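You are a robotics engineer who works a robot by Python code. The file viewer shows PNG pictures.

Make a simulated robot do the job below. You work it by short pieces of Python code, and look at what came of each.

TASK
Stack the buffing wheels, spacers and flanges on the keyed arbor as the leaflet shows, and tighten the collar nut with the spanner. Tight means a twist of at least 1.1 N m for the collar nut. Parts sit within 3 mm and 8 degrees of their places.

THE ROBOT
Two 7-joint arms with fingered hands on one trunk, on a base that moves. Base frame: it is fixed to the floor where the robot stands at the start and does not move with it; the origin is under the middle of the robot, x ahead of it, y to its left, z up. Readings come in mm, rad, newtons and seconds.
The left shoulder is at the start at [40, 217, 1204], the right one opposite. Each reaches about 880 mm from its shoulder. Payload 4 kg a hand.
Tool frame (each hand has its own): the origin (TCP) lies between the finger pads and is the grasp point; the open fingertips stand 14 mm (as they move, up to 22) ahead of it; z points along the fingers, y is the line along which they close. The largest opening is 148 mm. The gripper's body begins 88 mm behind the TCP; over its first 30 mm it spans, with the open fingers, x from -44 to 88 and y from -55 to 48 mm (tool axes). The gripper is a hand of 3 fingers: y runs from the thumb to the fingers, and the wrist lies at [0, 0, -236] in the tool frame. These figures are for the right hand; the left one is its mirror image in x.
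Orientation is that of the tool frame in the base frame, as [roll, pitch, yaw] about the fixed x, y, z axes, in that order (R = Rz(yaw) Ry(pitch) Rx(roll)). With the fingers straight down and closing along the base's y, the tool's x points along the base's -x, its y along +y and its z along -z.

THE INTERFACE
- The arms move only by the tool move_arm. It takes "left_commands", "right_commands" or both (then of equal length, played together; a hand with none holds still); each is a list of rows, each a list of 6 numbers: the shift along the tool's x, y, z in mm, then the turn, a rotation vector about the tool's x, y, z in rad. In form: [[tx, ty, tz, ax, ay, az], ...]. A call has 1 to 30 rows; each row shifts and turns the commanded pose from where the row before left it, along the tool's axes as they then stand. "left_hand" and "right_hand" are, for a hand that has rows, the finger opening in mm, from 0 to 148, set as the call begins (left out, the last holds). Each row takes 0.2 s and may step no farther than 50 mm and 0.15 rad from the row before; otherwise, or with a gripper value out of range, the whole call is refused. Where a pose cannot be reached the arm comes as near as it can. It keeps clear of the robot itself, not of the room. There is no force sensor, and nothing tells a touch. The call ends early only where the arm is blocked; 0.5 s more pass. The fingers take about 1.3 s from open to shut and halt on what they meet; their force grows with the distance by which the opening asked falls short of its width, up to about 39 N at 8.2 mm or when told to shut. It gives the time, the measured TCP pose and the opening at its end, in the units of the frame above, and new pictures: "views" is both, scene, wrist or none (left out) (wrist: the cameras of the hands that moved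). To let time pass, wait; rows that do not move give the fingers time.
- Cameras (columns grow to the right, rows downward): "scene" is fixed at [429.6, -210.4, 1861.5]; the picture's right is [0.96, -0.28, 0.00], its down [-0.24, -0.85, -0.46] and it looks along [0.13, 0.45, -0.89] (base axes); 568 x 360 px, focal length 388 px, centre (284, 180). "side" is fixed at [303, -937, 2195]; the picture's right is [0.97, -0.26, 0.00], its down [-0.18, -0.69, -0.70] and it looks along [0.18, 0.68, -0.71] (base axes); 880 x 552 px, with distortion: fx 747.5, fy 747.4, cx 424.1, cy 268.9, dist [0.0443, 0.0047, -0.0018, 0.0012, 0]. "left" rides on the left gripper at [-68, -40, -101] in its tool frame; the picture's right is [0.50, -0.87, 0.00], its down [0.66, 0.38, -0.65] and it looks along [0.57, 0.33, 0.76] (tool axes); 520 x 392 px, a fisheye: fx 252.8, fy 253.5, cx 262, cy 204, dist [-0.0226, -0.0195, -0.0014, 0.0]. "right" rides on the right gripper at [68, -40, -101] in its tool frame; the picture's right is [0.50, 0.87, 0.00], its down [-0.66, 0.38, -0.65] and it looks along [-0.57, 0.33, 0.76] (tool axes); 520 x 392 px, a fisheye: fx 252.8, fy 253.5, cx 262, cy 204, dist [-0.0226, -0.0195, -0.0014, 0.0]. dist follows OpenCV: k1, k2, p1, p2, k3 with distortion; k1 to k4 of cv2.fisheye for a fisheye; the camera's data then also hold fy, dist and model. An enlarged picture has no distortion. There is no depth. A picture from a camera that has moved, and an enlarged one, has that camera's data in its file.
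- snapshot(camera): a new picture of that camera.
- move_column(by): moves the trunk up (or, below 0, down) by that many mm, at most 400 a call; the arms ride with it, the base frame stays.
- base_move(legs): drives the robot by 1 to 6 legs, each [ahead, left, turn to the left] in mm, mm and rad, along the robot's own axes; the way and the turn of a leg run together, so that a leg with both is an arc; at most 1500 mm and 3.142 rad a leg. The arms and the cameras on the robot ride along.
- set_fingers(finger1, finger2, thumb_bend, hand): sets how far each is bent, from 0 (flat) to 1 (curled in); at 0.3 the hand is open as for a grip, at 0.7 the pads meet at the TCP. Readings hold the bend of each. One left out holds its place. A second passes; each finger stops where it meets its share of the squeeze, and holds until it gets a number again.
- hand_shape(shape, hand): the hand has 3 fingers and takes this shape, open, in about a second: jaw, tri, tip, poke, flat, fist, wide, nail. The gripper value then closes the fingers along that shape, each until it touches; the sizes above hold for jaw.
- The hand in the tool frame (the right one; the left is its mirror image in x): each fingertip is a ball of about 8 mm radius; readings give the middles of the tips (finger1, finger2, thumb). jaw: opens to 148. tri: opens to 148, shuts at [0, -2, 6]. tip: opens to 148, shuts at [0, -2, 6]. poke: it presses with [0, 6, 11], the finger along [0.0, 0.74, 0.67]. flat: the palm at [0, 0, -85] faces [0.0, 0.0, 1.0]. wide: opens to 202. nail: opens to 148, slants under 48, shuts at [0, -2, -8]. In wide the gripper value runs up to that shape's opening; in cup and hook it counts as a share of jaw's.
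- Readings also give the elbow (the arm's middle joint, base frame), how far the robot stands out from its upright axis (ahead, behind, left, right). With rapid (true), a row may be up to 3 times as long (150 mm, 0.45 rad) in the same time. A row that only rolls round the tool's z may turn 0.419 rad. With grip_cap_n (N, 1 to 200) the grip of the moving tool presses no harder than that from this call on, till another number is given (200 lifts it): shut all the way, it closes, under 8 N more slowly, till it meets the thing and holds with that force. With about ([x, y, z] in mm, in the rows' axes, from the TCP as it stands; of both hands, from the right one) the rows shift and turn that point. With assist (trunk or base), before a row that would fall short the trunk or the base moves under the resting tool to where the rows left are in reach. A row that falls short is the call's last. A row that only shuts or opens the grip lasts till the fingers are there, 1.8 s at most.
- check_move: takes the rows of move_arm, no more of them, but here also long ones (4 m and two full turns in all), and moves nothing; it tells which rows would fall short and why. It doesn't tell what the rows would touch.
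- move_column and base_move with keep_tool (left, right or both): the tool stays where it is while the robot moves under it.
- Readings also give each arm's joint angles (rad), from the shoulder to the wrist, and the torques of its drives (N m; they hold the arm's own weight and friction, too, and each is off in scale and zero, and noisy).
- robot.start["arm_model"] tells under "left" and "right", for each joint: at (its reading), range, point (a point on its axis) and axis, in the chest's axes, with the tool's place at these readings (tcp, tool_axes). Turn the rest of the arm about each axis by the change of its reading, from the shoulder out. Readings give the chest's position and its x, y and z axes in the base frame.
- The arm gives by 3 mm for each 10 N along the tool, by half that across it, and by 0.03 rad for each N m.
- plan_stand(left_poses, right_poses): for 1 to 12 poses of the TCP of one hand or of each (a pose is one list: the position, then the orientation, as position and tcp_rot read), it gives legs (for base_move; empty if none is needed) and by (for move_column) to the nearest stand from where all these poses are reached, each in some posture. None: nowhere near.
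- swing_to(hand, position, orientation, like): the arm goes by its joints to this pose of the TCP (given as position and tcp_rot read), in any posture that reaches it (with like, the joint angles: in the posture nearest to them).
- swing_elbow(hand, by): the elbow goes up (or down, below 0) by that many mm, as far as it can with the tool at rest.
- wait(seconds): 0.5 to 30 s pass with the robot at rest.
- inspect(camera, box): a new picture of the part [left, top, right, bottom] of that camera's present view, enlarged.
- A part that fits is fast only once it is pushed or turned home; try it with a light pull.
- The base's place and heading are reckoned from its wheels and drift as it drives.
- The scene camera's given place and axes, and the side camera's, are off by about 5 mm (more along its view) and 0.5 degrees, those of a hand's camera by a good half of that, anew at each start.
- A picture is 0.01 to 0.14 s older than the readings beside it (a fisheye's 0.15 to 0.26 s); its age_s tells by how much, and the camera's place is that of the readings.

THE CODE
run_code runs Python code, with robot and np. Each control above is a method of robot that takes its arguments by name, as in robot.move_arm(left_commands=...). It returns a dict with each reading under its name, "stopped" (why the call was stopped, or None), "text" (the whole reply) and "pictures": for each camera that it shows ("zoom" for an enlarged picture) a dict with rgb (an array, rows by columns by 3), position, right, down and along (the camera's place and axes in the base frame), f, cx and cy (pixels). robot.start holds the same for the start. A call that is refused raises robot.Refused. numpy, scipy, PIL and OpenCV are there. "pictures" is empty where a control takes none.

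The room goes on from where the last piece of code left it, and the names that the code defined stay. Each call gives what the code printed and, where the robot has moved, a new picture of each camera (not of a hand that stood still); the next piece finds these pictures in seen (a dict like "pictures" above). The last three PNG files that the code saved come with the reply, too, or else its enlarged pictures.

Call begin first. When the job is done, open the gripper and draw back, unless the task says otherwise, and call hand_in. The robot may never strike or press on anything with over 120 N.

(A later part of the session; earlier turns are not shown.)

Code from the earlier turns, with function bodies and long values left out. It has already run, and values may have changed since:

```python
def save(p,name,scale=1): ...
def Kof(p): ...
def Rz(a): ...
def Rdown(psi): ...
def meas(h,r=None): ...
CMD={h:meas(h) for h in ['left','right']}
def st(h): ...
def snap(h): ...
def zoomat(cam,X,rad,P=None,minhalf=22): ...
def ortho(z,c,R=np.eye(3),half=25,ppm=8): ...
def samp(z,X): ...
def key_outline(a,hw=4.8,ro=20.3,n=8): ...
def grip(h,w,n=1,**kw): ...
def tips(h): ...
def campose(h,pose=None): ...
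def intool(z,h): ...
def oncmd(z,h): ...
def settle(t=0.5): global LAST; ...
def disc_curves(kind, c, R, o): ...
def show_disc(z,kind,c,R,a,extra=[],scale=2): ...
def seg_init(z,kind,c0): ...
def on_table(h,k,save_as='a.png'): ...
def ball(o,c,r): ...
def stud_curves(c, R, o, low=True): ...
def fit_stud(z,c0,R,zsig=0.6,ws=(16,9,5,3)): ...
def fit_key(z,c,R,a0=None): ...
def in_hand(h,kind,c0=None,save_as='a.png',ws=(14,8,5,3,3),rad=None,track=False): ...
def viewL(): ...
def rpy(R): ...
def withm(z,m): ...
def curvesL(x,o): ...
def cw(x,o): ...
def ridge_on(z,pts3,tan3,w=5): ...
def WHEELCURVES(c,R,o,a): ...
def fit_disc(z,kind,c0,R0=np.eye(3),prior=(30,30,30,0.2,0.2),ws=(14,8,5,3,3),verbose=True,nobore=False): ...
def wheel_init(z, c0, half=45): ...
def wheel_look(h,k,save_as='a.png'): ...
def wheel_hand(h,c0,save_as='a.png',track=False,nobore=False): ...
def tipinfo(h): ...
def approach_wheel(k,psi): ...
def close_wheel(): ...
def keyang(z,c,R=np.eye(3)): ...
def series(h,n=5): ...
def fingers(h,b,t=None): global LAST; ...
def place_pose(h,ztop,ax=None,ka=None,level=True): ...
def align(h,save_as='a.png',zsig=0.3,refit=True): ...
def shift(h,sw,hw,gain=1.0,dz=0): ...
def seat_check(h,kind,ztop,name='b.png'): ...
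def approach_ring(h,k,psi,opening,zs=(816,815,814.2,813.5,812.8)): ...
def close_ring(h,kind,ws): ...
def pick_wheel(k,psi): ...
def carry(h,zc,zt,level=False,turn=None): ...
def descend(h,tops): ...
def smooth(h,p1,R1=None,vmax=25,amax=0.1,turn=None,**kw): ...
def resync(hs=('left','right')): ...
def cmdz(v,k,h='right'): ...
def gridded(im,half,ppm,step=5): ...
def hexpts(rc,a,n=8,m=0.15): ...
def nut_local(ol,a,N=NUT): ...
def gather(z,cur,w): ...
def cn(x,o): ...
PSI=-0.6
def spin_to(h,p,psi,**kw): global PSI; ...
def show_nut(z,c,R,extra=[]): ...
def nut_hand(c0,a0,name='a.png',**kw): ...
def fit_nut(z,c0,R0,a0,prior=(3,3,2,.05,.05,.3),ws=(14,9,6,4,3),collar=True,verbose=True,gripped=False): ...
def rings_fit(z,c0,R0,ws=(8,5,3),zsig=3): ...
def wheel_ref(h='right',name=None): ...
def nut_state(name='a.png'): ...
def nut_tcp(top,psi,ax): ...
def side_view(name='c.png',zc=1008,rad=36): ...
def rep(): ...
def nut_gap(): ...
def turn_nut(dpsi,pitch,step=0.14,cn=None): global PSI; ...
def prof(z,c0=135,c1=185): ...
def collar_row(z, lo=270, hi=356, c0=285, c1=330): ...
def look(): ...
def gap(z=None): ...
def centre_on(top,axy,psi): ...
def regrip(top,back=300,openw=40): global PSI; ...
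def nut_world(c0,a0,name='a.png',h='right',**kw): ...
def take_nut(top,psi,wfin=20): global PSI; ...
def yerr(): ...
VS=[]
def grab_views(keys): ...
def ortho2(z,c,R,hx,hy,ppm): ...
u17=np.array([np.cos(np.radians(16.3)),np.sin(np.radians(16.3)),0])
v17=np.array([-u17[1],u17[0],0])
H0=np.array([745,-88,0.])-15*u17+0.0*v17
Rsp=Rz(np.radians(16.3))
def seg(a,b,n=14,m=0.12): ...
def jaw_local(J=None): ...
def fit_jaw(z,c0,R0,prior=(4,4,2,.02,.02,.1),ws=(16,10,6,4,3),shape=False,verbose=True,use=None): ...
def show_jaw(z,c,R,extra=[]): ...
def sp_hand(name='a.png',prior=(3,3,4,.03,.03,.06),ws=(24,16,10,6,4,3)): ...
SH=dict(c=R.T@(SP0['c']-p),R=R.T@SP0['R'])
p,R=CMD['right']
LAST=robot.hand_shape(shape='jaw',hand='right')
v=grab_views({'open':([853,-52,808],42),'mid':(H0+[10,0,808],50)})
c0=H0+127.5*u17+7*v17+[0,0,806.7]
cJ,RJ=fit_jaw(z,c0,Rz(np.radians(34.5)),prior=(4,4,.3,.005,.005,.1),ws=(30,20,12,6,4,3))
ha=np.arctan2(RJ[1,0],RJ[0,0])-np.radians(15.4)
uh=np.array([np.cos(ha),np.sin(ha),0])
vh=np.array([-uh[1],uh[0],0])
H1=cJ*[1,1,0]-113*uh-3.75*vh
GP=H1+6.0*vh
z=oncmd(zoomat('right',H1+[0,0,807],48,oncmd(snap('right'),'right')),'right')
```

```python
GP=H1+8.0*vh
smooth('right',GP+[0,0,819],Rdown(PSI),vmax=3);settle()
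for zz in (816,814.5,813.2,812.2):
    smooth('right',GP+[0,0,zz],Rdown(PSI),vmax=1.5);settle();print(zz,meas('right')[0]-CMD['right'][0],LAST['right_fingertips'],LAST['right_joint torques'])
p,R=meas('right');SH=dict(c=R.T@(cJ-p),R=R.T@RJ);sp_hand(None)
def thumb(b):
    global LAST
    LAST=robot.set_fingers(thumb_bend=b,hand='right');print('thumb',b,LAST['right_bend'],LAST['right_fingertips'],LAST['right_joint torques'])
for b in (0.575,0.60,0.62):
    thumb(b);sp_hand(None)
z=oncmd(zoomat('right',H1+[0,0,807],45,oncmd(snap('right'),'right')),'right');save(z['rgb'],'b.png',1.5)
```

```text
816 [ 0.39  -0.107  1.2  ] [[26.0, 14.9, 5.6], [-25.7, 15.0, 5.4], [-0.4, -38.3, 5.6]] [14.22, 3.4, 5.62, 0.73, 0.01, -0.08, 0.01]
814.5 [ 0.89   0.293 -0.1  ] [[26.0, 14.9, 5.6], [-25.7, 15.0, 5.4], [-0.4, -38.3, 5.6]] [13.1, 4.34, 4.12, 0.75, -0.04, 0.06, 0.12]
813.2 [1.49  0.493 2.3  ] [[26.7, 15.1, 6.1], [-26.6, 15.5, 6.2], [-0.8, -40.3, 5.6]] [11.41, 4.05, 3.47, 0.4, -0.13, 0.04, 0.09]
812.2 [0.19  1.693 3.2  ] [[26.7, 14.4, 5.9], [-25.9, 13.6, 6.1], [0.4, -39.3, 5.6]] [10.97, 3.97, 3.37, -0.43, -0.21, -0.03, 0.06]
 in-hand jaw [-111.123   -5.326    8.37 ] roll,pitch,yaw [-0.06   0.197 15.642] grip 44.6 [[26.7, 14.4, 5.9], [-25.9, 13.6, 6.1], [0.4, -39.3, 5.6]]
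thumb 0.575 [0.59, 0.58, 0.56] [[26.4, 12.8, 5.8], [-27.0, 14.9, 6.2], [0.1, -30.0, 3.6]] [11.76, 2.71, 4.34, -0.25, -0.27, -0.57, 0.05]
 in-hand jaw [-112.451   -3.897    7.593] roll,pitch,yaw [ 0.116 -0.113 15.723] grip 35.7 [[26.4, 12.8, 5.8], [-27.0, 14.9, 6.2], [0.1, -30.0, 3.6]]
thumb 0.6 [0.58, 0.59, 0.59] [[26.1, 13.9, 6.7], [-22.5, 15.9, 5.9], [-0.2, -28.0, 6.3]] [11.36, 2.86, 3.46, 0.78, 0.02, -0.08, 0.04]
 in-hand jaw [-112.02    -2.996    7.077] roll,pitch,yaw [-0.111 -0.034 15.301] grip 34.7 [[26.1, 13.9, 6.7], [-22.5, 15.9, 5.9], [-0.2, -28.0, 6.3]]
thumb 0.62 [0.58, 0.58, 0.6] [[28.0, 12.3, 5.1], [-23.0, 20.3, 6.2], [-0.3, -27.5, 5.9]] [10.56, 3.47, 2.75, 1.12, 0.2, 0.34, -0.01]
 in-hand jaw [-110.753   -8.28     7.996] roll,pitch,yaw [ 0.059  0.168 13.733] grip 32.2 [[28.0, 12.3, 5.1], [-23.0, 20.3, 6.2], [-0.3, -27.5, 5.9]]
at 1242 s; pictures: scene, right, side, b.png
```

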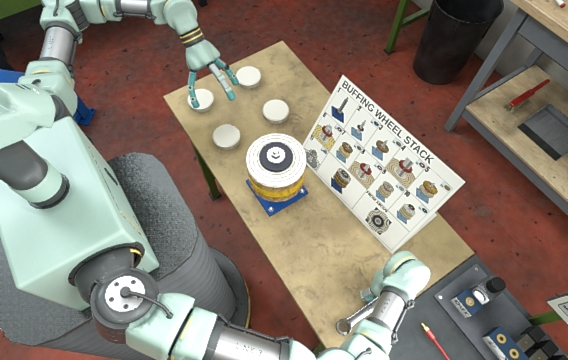

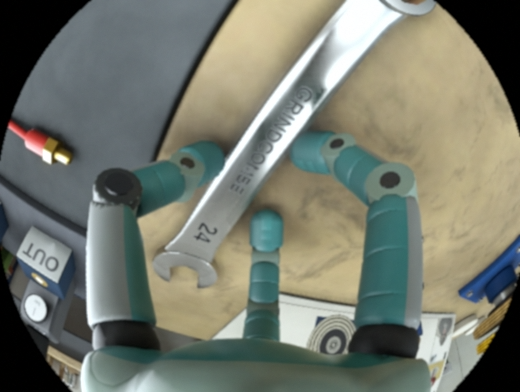

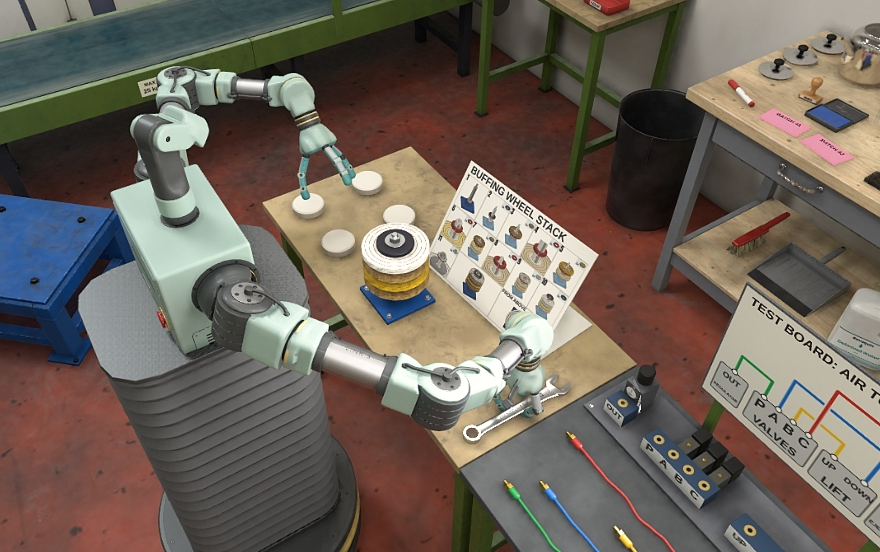

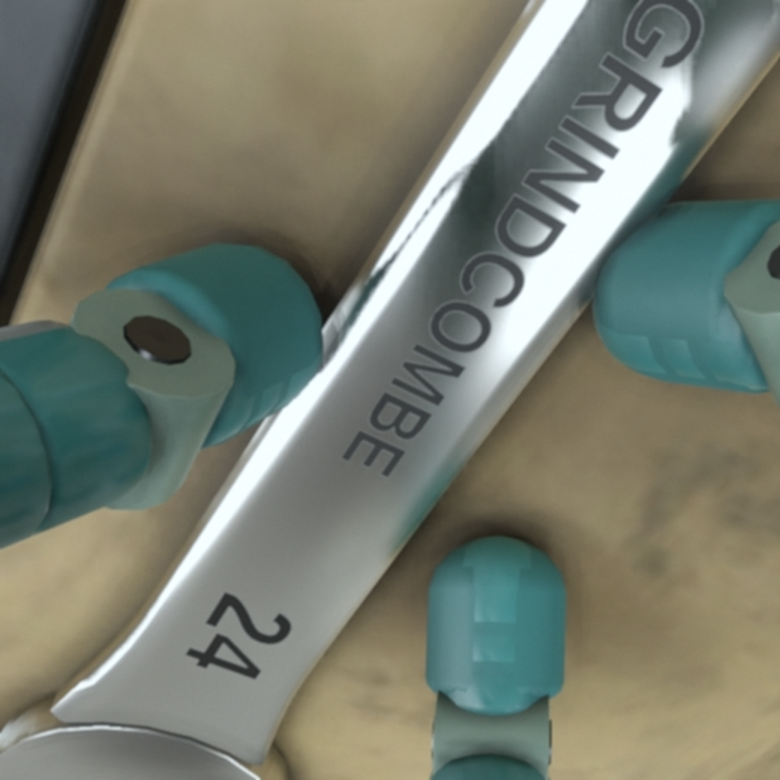

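```python
st('right')
thumb(0.56)
smooth('right',GP+[0,0,817],Rdown(PSI),vmax=1.5);settle();st('right');print(LAST['right_fingertips'],LAST['right_joint torques'])
fingers('right',0.585,0.56);print(LAST['right_fingertips']);sp_hand(None)
z=intool(zoomat('right',[0,-6,8],45,intool(snap('right'),'right')),'right');save(z['rgb'],'b.png',1.5)
```

```text
right p [744.8 -80.8 815.9] yaw 18.8 err [1.39  0.293 3.7  ] rot err(deg) [ 0.343 -0.367 -0.312] grip 32.2 q [1.232, 0.935, -1.506, 1.309, -2.171, 1.557, 1.459] chest z 1204.5
thumb 0.56 [0.58, 0.6, 0.55] [[26.3, 13.7, 5.4], [-17.4, 22.0, 6.1], [-0.2, -35.2, 5.8]] [9.8, 3.62, 2.42, 0.29, 0.29, 0.65, -0.03]
right p [744.2 -82.4 816. ] yaw 18.9 err [ 0.79  -1.307 -1.   ] rot err(deg) [ 0.013  0.065 -0.198] grip 41.2 q [1.236, 0.937, -1.51, 1.316, -2.173, 1.566, 1.457] chest z 1204.5
[[26.3, 13.7, 5.4], [-14.9, 24.1, 8.0], [0.0, -33.9, 6.2]] [13.92, 2.98, 4.53, 0.51, 0.04, 0.08, 0.05]
[[26.3, 13.7, 5.4], [-25.2, 15.8, 5.6], [0.0, -33.9, 6.2]]
 in-hand jaw [-112.877   -6.607    8.944] roll,pitch,yaw [-0.029 -0.092 13.937] grip 41.2 [[26.3, 13.7, 5.4], [-25.2, 15.8, 5.6], [0.0, -33.9, 6.2]]
at 1247 s; pictures: scene, right, side, b.png
```

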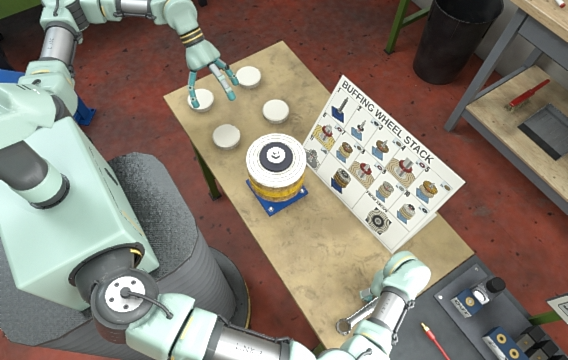

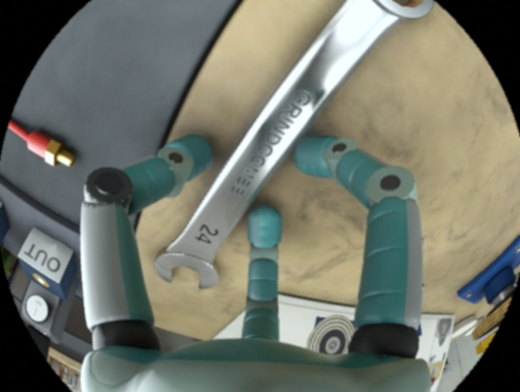

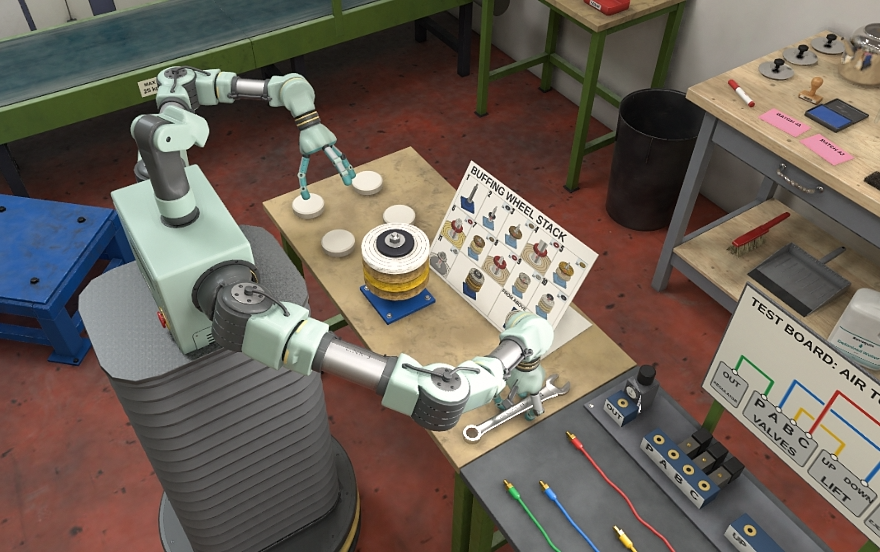

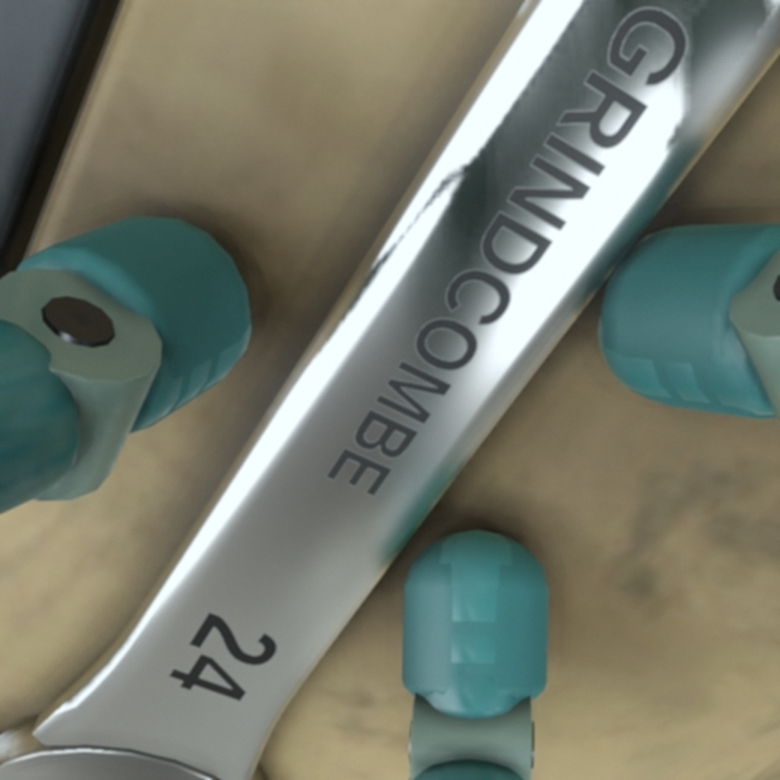

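```python
smooth('right',GP-1.0*vh+[0,0,815.0],Rdown(PSI),vmax=1.0);settle();st('right');print(LAST['right_fingertips'],LAST['right_joint torques'])
for b in (0.59,0.61,0.63):
    thumb(b);sp_hand(None);print('   ',meas('right')[0]-CMD['right'][0])
z=intool(zoomat('right',[0,-6,8],45,intool(snap('right'),'right')),'right');save(z['rgb'],'b.png',1.5)
```

```text
right p [744.5 -82.  815.1] yaw 18.8 err [0.763 0.038 0.1  ] rot err(deg) [ 0.005 -0.119 -0.255] grip 41.2 q [1.236, 0.935, -1.511, 1.311, -2.173, 1.566, 1.454] chest z 1204.5
[[26.3, 13.7, 5.4], [-25.9, 15.8, 5.6], [0.0, -33.9, 6.2]] [14.31, 4.02, 5.19, 0.69, 0.04, 0.0, 0.04]
thumb 0.59 [0.58, 0.58, 0.58] [[26.3, 13.7, 5.4], [-25.9, 15.8, 5.6], [0.0, -27.2, 5.4]] [14.8, 3.28, 5.14, 0.59, 0.02, -0.06, 0.02]
 in-hand jaw [-112.157   -6.093    8.118] roll,pitch,yaw [-0.021 -0.072 13.933] grip 35.9 [[26.3, 13.7, 5.4], [-25.9, 15.8, 5.6], [0.0, -27.2, 5.4]]
    [ 0.863 -0.062  0.2  ]
thumb 0.61 [0.58, 0.58, 0.6] [[26.3, 13.7, 5.4], [-25.9, 15.8, 5.6], [0.0, -24.3, 4.6]] [14.47, 2.74, 5.3, 0.65, 0.19, -0.09, 0.06]
 in-hand jaw [-112.04    -4.373    8.331] roll,pitch,yaw [ 0.067 -0.043 14.061] grip 32.2 [[26.3, 13.7, 5.4], [-25.9, 15.8, 5.6], [0.0, -24.3, 4.6]]
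    [ 0.863 -0.062  0.2  ]
thumb 0.63 [0.58, 0.58, 0.63] [[26.3, 15.8, 6.4], [-27.2, 14.9, 5.7], [-0.7, -18.6, 4.0]] [11.66, 3.46, 3.69, 0.25, -0.11, -0.23, 0.09]
 in-hand jaw [-111.773   -1.868    8.807] roll,pitch,yaw [ 0.447 -0.059 14.755] grip 27.6 [[26.3, 15.8, 6.4], [-27.2, 14.9, 5.7], [-0.7, -18.6, 4.0]]
    [1.463 0.038 3.5  ]
at 1252 s; pictures: scene, right, side, b.png
```

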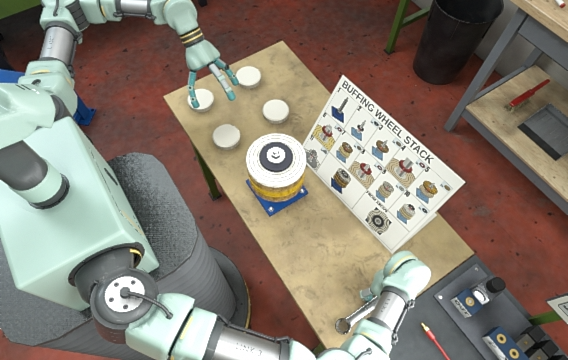

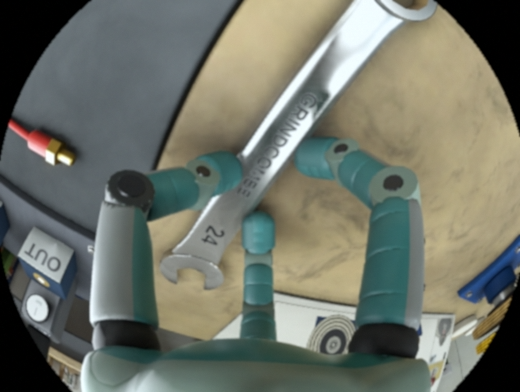

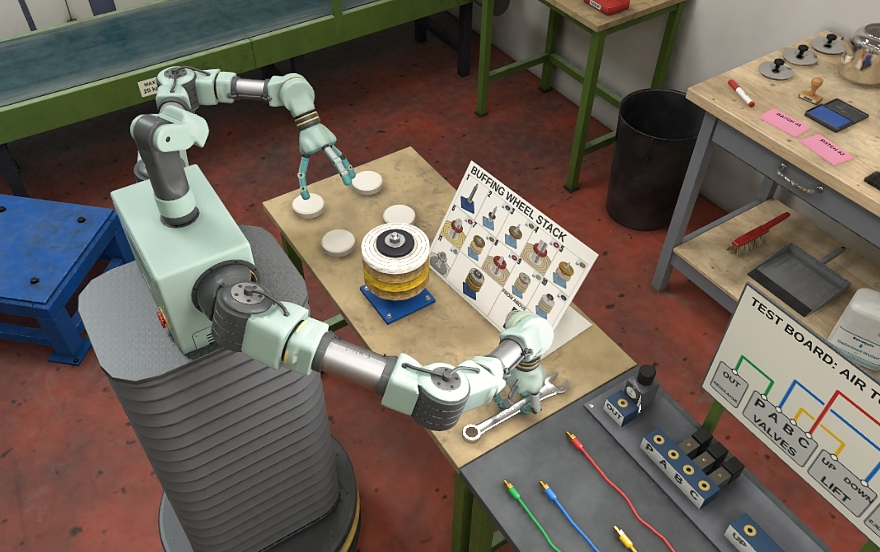

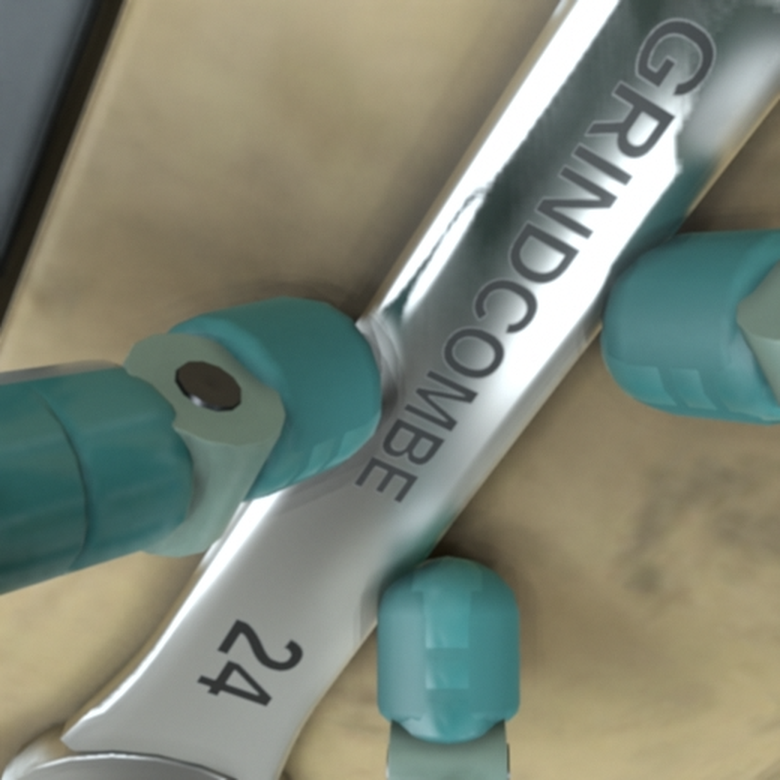

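```python
fingers('right',0.56,0.54)
p,R=CMD['right'];smooth('right',p+[0,0,35],R,vmax=6);settle();st('right')
LAST=robot.hand_shape(shape='nail',hand='right')
grip('right',48,6)
resync(('right',));settle();print(LAST['right_fingertips'])
def find_sp(c0,R0,name='a.png'):
    z=oncmd(zoomat('right',c0,42,oncmd(snap('right'),'right')),'right')
    c,R=fit_jaw(z,c0,R0,prior=(4,4,.3,.005,.005,.1),ws=(36,24,12,6,4,3))
    if name: save(show_jaw(z,c,R),name,0.6)
    return c,R
cJ,RJ=find_sp(np.array([851.8,-50.5,807.0]),Rz(np.radians(33.7)))
def handle_pt(cJ,RJ,d):
    ha=np.arctan2(RJ[1,0],RJ[0,0])-np.radians(15.4);uh=np.array([np.cos(ha),np.sin(ha),0]);vh=np.array([-uh[1],uh[0],0])
    return cJ*[1,1,0]-d*uh-3.75*vh,ha,uh,vh
H1,ha,uh,vh=handle_pt(cJ,RJ,110)
print(H1,np.degrees(ha))
```

```text
right p [743.8 -82.1 850.7] yaw 18.9 err [ 0.063 -0.062  0.7  ] rot err(deg) [-0.032 -0.011 -0.198] grip 46.0 q [1.304, 0.963, -1.518, 1.363, -2.18, 1.642, 1.442] chest z 1204.9
right resync [ 1.038 -0.612  0.275] [-0.018 -0.036 -0.198] [0.512 0.296 0.766]
[[28.2, 16.2, -8.0], [-28.3, 16.2, -7.4], [0.0, -32.0, -7.8]]
 jaw [852.232 -48.096 807.599] drot [-0.106 -0.192  0.22 ] dir 33.92 inl 106/108 
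[749.119 -86.592   0.   ] 18.52021104984522
at 1265 s; pictures: scene, right, side, a.png
```

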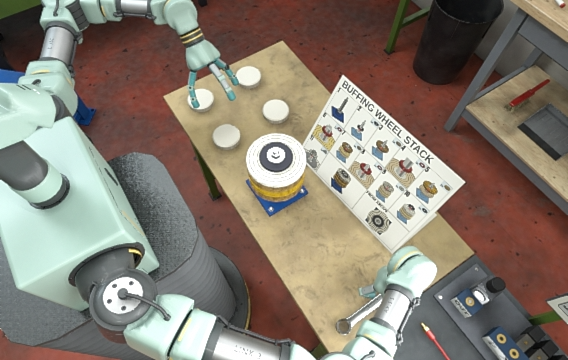

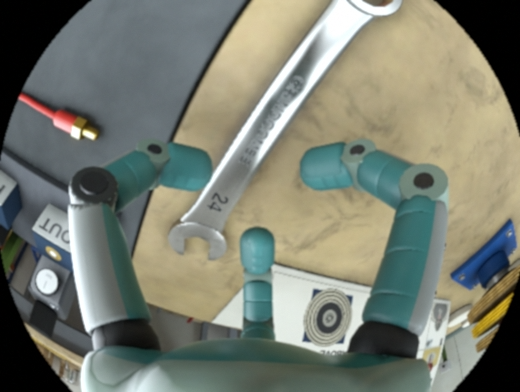

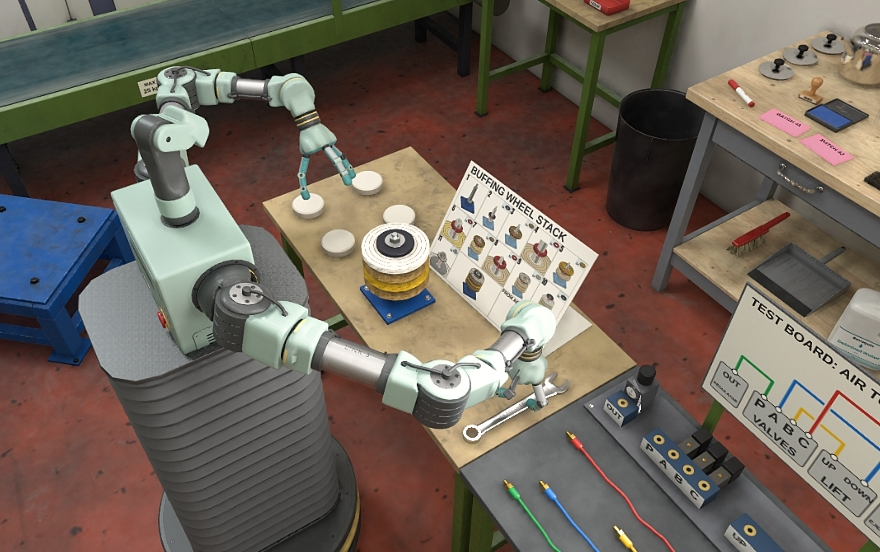

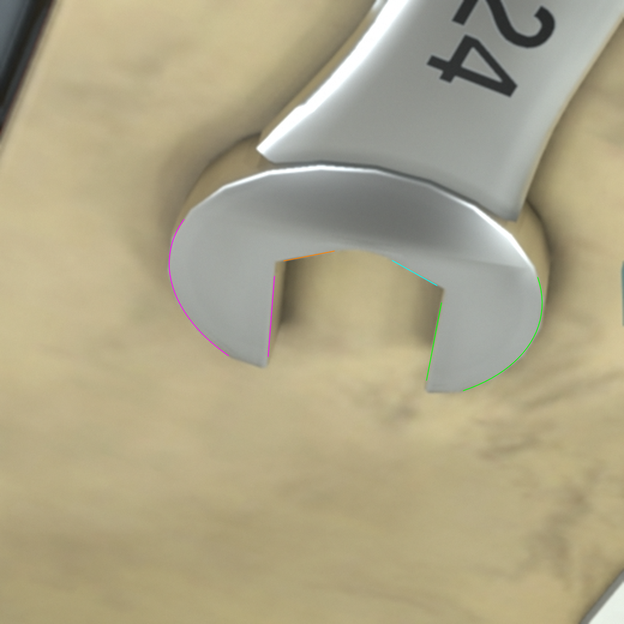

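```python
H1,ha,uh,vh=handle_pt(cJ,RJ,112)
GP=H1+7.5*vh
spin_to('right',GP+[0,0,815],ha,vmax=8);settle()
for zz in (804,801,799.5):
    smooth('right',GP+[0,0,zz],Rdown(PSI),vmax=2.5);settle();print(zz,meas('right')[0]-CMD['right'][0],LAST['right_fingertips'],LAST['right_joint torques'])
p,R=meas('right');SH=dict(c=R.T@(cJ-p),R=R.T@RJ);sp_hand(None)
grip('right',0,1,grip_cap_n=6);st('right');print(LAST['right_joint torques']);sp_hand(None)
za=intool(zoomat('right',[0,-6,-6],45,intool(snap('right'),'right')),'right')
p,R=CMD['right'];smooth('right',p+[0,0,8],R,vmax=4);settle();st('right');print(LAST['right_joint torques']);sp_hand(ws=(36,24,16,10,6,4,3))
zb=intool(zoomat('right',[0,-6,-6],45,intool(snap('right'),'right')),'right');save(np.hstack([za['rgb'],zb['rgb']]),'b.png',1.4)
```

```text
804 [0.059 0.516 0.2  ] [[28.2, 16.2, -8.0], [-28.3, 16.2, -7.4], [0.0, -32.0, -7.8]] [15.01, 3.59, 5.2, 0.51, 0.05, -0.03, 0.04]
801 [-0.141  0.816 -0.1  ] [[28.2, 16.2, -8.0], [-28.3, 16.2, -7.4], [0.0, -32.0, -7.8]] [14.66, 4.1, 4.98, 0.55, 0.06, -0.05, 0.05]
799.5 [-1.141  0.216  1.6  ] [[26.7, 16.5, -8.5], [-28.3, 16.2, -7.4], [0.0, -32.0, -7.8]] [13.37, 3.43, 4.5, 0.37, 0.06, 0.04, 0.06]
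 in-hand jaw [-111.738   -4.616   -7.517] roll,pitch,yaw [-0.081  0.178 14.804] grip 48.7 [[26.7, 16.5, -8.5], [-28.3, 16.2, -7.4], [0.0, -32.0, -7.8]]
right p [744.6 -80.5 799.6] yaw 19.0 err [-0.241 -0.384  0.1  ] rot err(deg) [-0.051  0.043  0.479] grip 35.3 q [1.201, 0.918, -1.501, 1.285, -2.176, 1.534, 1.461] chest z 1204.9
[14.0, 2.91, 3.93, 0.61, 0.18, 0.04, 0.08]
 in-hand jaw [-111.913   -4.553   -7.905] roll,pitch,yaw [-0.063  0.192 14.681] grip 35.3 [[20.8, 12.2, -7.8], [-21.2, 12.5, -7.8], [-0.1, -25.1, -8.6]]
right p [743.5 -79.8 805.9] yaw 19.0 err [-1.341  0.316 -1.6  ] rot err(deg) [0.014 0.065 0.479] grip 24.6 q [1.215, 0.927, -1.503, 1.304, -2.178, 1.552, 1.461] chest z 1204.9
[15.62, 3.7, 5.91, 0.91, 0.03, -0.13, 0.02]
 in-hand jaw [-112.438   -7.116   -3.831] roll,pitch,yaw [ 6.969 -2.132 15.207] grip 24.6 [[12.8, 9.6, -7.9], [-12.2, 9.3, -10.4], [-0.8, -26.4, -8.5]]
at 1276 s; pictures: scene, right, side, a.png, b.png
```

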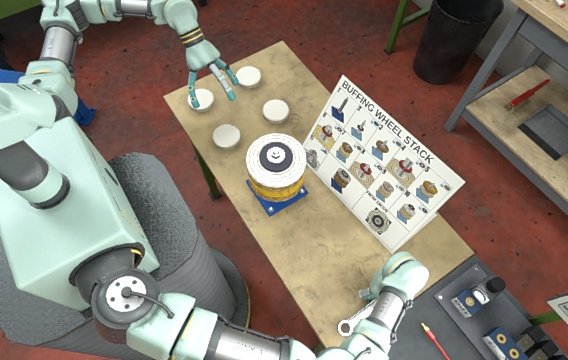

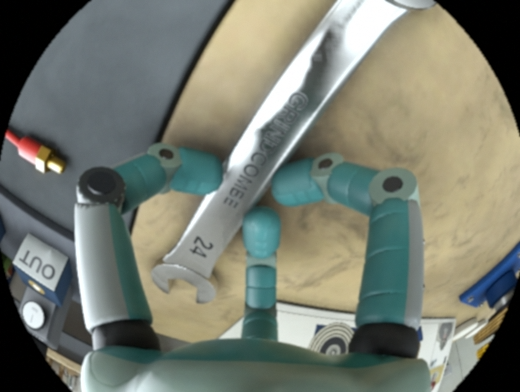

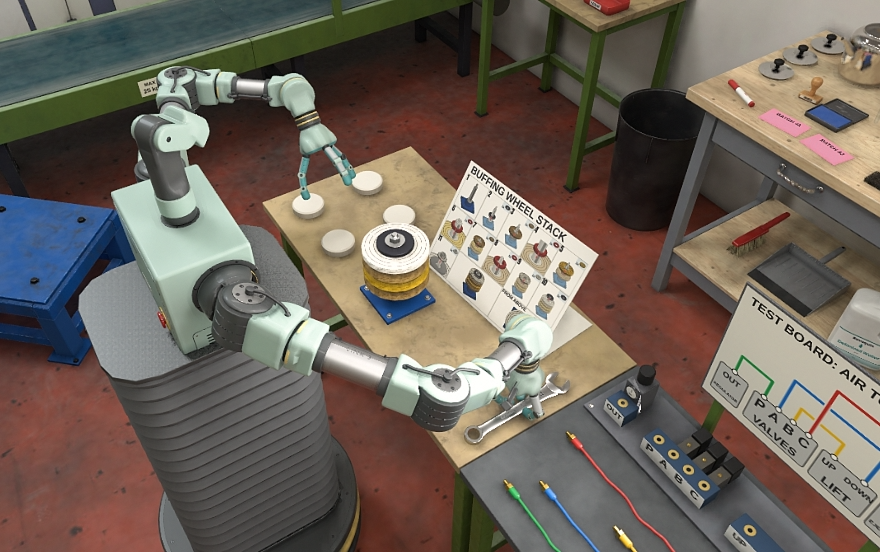

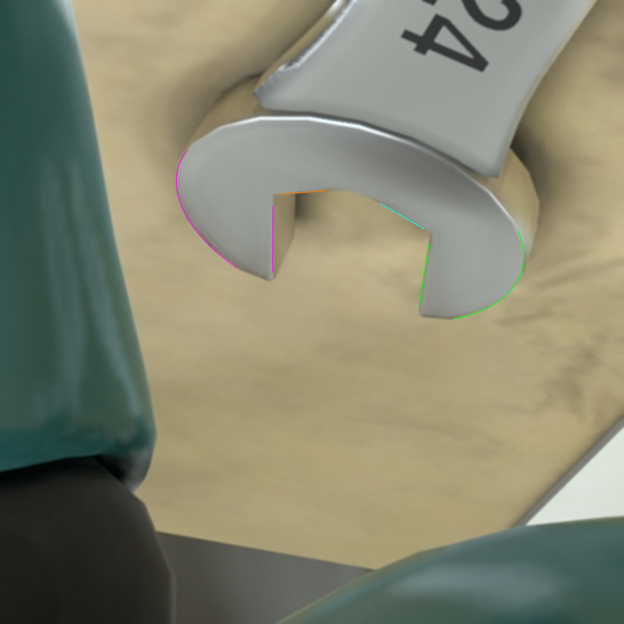

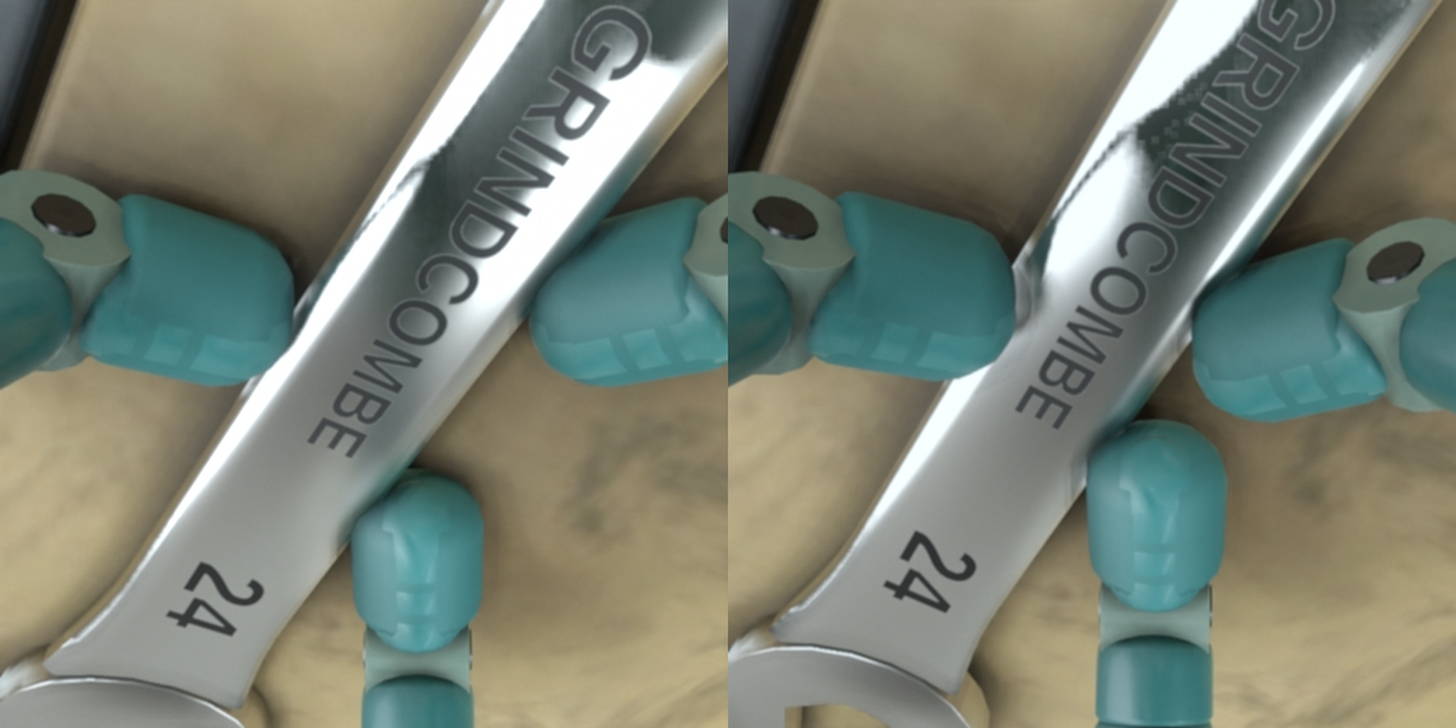

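```python
p,R=CMD['right'];smooth('right',p+[0,0,6],R,vmax=3);settle();st('right');print(LAST['right_joint torques']);sp_hand(ws=(36,24,16,10,6,4,3),prior=(3,3,6,.1,.1,.06))
zb=intool(zoomat('right',[0,-6,-6],45,intool(snap('right'),'right')),'right');save(zb['rgb'],'b.png',1.4)
z=zoomat('side',[740,-90,810],150);save(z['rgb'],'c.png')
```

```text
right p [744.5 -80.1 814. ] yaw 19.0 err [-0.341  0.016  0.5  ] rot err(deg) [0.014 0.065 0.479] grip 24.1 q [1.229, 0.93, -1.504, 1.312, -2.178, 1.567, 1.459] chest z 1204.9
[15.66, 3.33, 6.18, 0.63, 0.0, -0.04, 0.03]
 in-hand jaw [-112.331   -5.707    1.759] roll,pitch,yaw [10.315  0.129 16.337] grip 24.1 [[13.6, 9.6, -9.3], [-12.2, 9.3, -10.4], [-0.3, -26.7, -7.3]]
at 1278 s; pictures: scene, right, side, a.png, b.png, c.png
```

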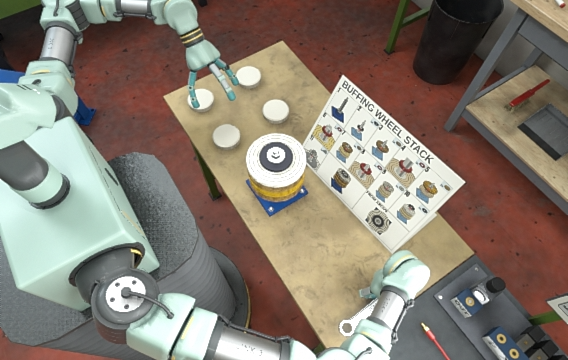

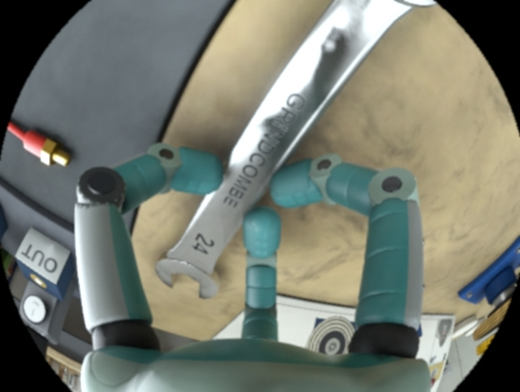

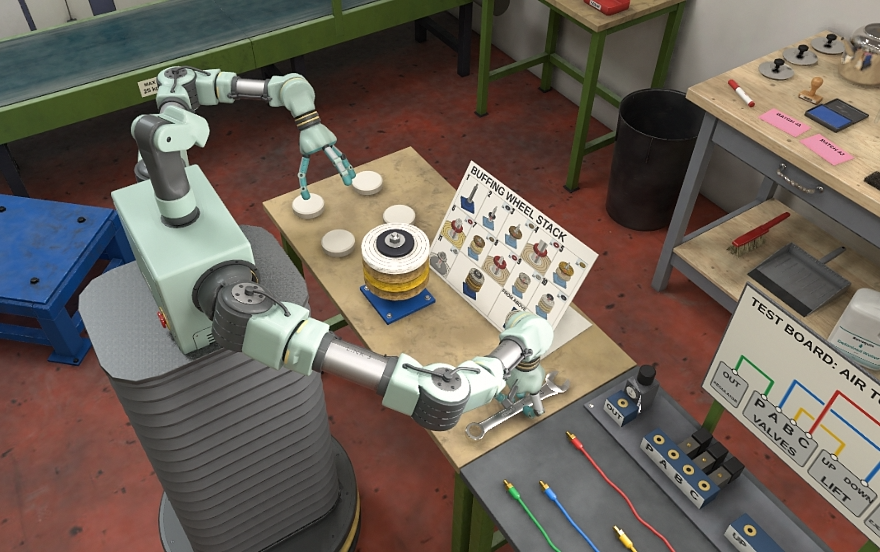

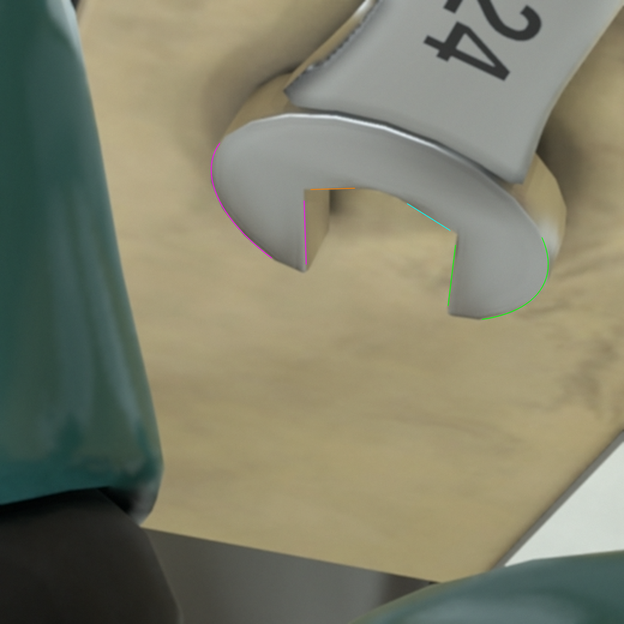

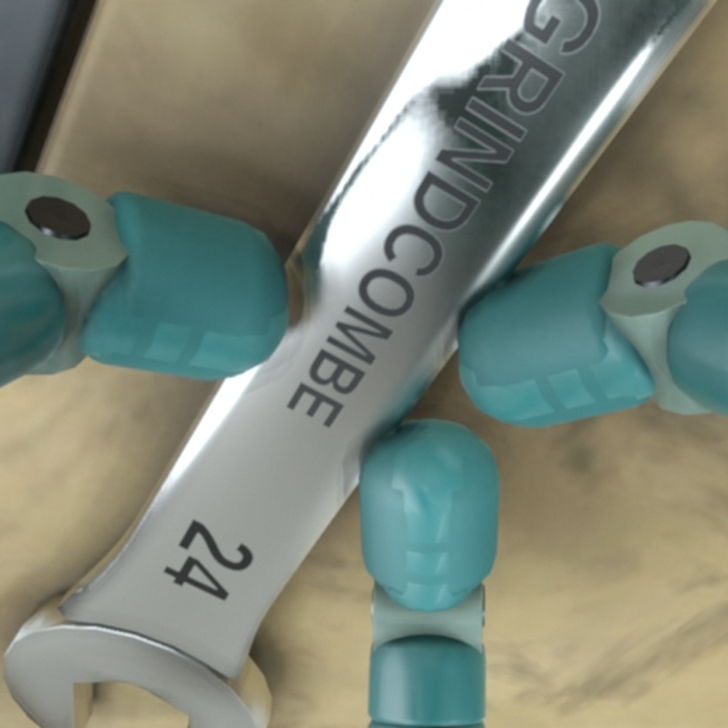

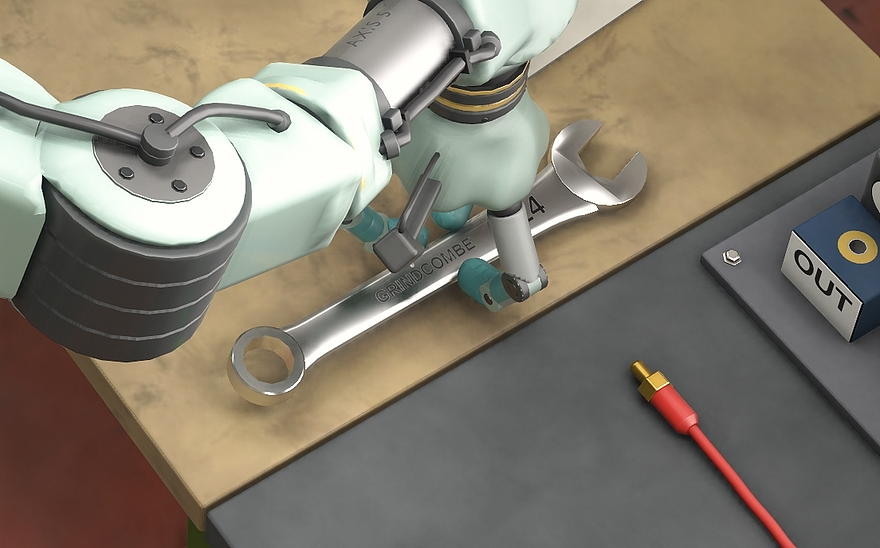

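```python
def lay_down():
    p,R=CMD['right']
    smooth('right',np.r_[p[:2],801.0],R,vmax=3);settle()
    grip('right',36,3);grip('right',46,3);settle();print(LAST['right_fingertips'],meas('right')[0]-CMD['right'][0])
    smooth('right',np.r_[p[:2],835],R,vmax=6);grip('right',48,2,grip_cap_n=200);settle();st('right')
def nail_pick(d,cap,lift=8):
    global GP,SH
    H1,ha,uh,vh=handle_pt(cJ,RJ,d);GP=H1+7.5*vh
    spin_to('right',GP+[0,0,815],ha,vmax=8);settle()
    for zz in (804,801,799.3):
        smooth('right',GP+[0,0,zz],Rdown(PSI),vmax=2.5);settle();print(zz,meas('right')[0]-CMD['right'][0],LAST['right_fingertips'],LAST['right_joint torques'])
    p,R=meas('right');SH=dict(c=R.T@(cJ-p),R=R.T@RJ);sp_hand(None)
    grip('right',0,1,grip_cap_n=cap);settle();sp_hand(None)
    for k in range(2):
        p,R=CMD['right'];smooth('right',p+[0,0,lift/2],R,vmax=4);settle();sp_hand(ws=(36,24,16,10,6,4,3),prior=(3,3,6,.1,.1,.06))
    st('right')
lay_down()
cJ,RJ=find_sp(cJ*[1,1,0]+[0,0,807.2],Rz(np.radians(34.5)),name='c.png')
nail_pick(97,10,12)
zb=intool(zoomat('right',[0,-6,-6],45,intool(snap('right'),'right')),'right');save(zb['rgb'],'b.png',1.4)
z=zoomat('side',[740,-90,810],150);save(z['rgb'],'c.png')
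```

```text
[[27.0, 14.9, -7.9], [-26.5, 16.5, -8.4], [-0.1, -31.1, -8.2]] [-0.441 -0.284  1.1  ]
right p [744.2 -79.4 834.7] yaw 18.5 err [-0.641  0.716 -0.3  ] rot err(deg) [ 0.141  0.047 -0.037] grip 48.5 q [1.269, 0.949, -1.506, 1.346, -2.185, 1.616, 1.459] chest z 1204.4
 jaw [852.443 -47.066 807.378] drot [-0.058 -0.066  0.775] dir 35.27 inl 108/108 
804 [-0.446 -0.384 -0.9  ] [[28.5, 16.3, -8.6], [-28.2, 15.7, -7.8], [-0.1, -31.1, -8.2]] [15.02, 4.07, 4.88, 0.46, 0.03, -0.05, 0.03]
801 [-0.146 -0.184  0.3  ] [[28.5, 16.3, -8.6], [-28.2, 15.7, -7.8], [-0.1, -31.1, -8.2]] [15.16, 3.27, 5.14, 0.49, -0.01, -0.07, 0.1]
799.3 [-0.446  0.416  1.2  ] [[28.5, 16.3, -8.6], [-28.2, 15.7, -7.8], [-0.1, -31.1, -8.2]] [14.17, 3.2, 4.49, 0.49, -0.04, 0.04, 0.07]
 in-hand jaw [-97.044  -3.163  -7.059] roll,pitch,yaw [ 0.22   0.193 15.271] grip 48.5 [[28.5, 16.3, -8.6], [-28.2, 15.7, -7.8], [-0.1, -31.1, -8.2]]
 in-hand jaw [-97.312  -5.779  -7.059] roll,pitch,yaw [ 0.472  0.076 15.011] grip 28.5 [[16.8, 10.6, -7.8], [-16.1, 10.8, -6.9], [-0.4, -28.6, -7.0]]
 in-hand jaw [-97.072  -7.169  -8.046] roll,pitch,yaw [ 2.664  8.803 20.418] grip 25.2 [[5.8, 4.6, -9.1], [-6.8, 4.3, -8.0], [0.0, -31.4, -6.7]]
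 in-hand jaw [-97.89  -14.439  -3.424] roll,pitch,yaw [ 5.329 -2.752 14.438] grip 25.2 [[6.5, 3.6, -8.9], [-6.0, 4.7, -8.7], [0.0, -31.4, -6.7]]
right p [759.3 -76.5 810.1] yaw 20.0 err [-0.646  0.016 -1.2  ] rot err(deg) [-0.12  -0.104  0.098] grip 25.2 q [1.232, 0.887, -1.501, 1.227, -2.173, 1.562, 1.401] chest z 1205.0
at 1298 s; pictures: scene, right, side, a.png, b.png, c.png
```

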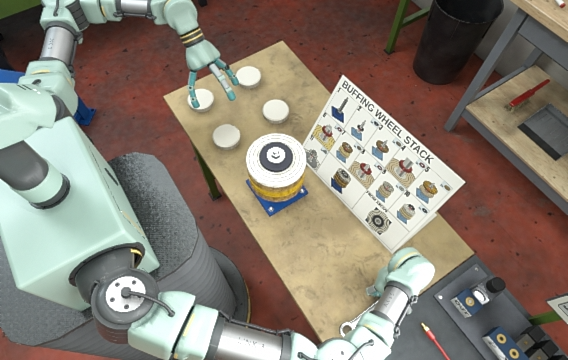

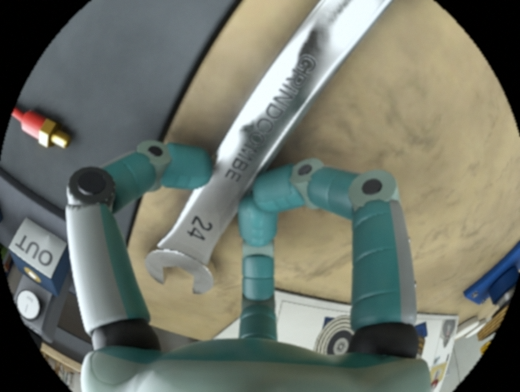

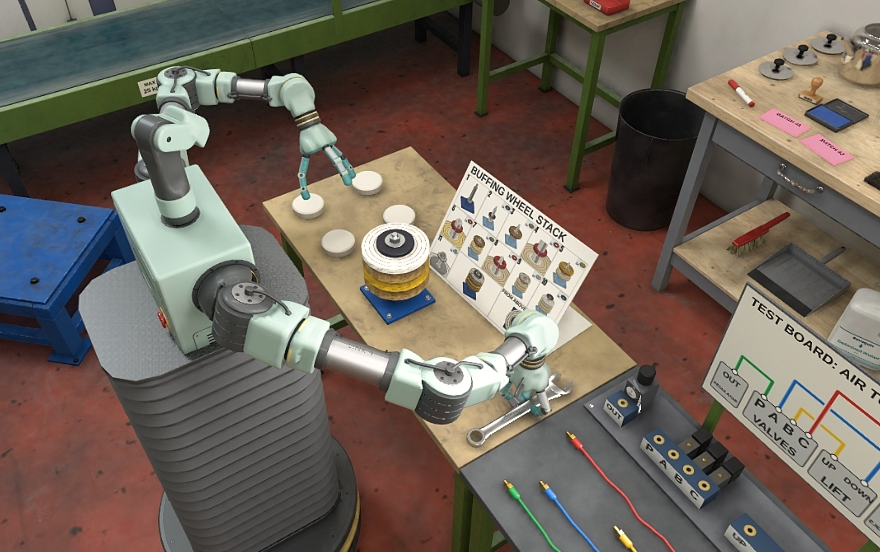

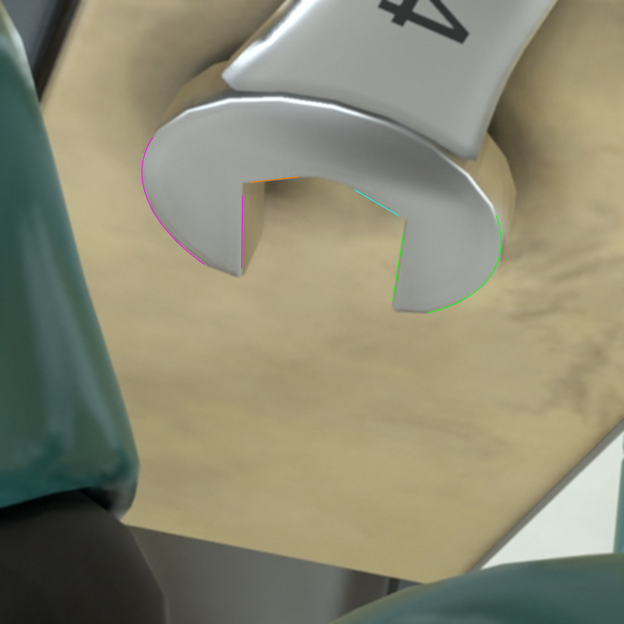

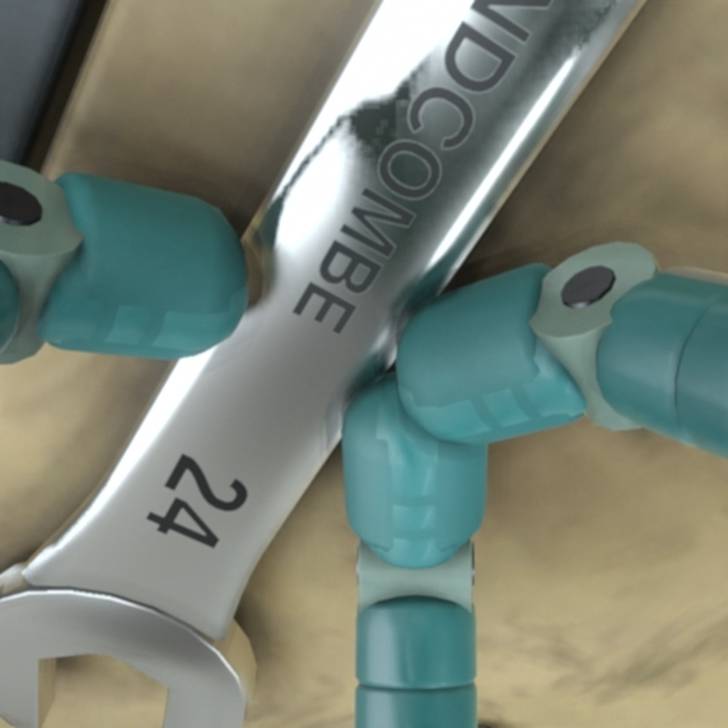

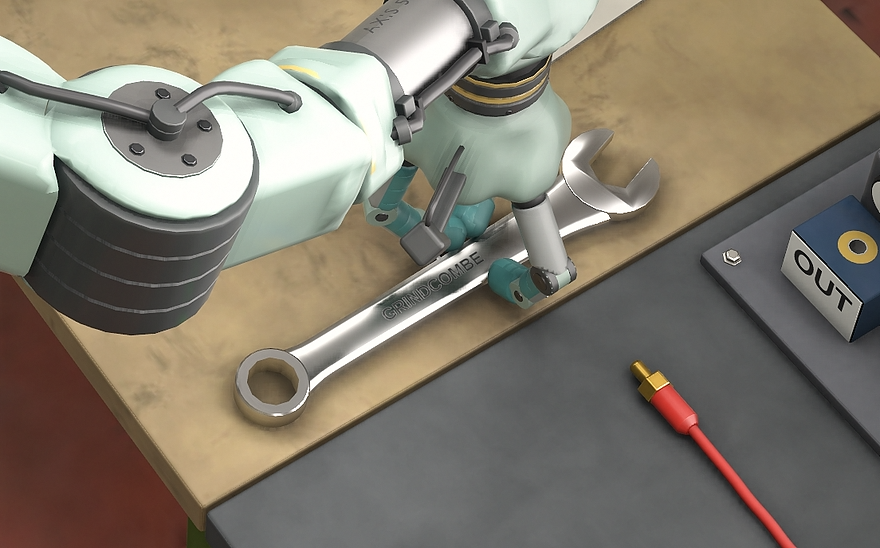

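```python
PR=dict(ws=(36,24,16,10,6,4,3),prior=(3,3,6,.1,.1,.06))
for cap in (16,24):
    grip('right',0,2,grip_cap_n=cap);settle();sp_hand(**PR)
for k in range(2):
    p,R=CMD['right'];smooth('right',p+[0,0,5],R,vmax=3);settle();sp_hand(**PR)
st('right')
zb=intool(zoomat('right',[0,-6,-6],45,intool(snap('right'),'right')),'right');save(zb['rgb'],'b.png',1.4)
z=zoomat('side',[740,-90,810],150);save(z['rgb'],'c.png')
```

```text
in-hand jaw [-97.665 -12.967  -3.523] roll,pitch,yaw [ 6.459 -3.021 15.322] grip 25.4 [[6.5, 3.6, -8.9], [-4.9, 4.0, -8.5], [0.0, -31.4, -6.7]]
 in-hand jaw [-97.345 -12.809  -2.953] roll,pitch,yaw [ 9.449 -3.368 15.928] grip 25.5 [[5.6, 2.8, -9.9], [-4.6, 2.5, -9.2], [-0.5, -33.4, -6.4]]
 in-hand jaw [-96.956 -13.07   -5.634] roll,pitch,yaw [ 9.712 -4.955 16.315] grip 25.5 [[5.6, 2.8, -9.9], [-4.6, 2.5, -9.2], [-0.5, -33.4, -6.4]]
 in-hand jaw [-95.696 -13.794  -9.74 ] roll,pitch,yaw [ 9.312 -6.705 15.801] grip 25.5 [[5.6, 2.8, -9.9], [-4.6, 2.2, -9.2], [-0.5, -33.4, -6.4]]
right p [759.  -77.  820.6] yaw 20.0 err [-0.946 -0.484 -0.7  ] rot err(deg) [-0.081 -0.212  0.098] grip 25.5 q [1.253, 0.897, -1.504, 1.246, -2.176, 1.585, 1.4] chest z 1205.0
at 1303 s; pictures: scene, right, side, a.png, b.png, c.png
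```

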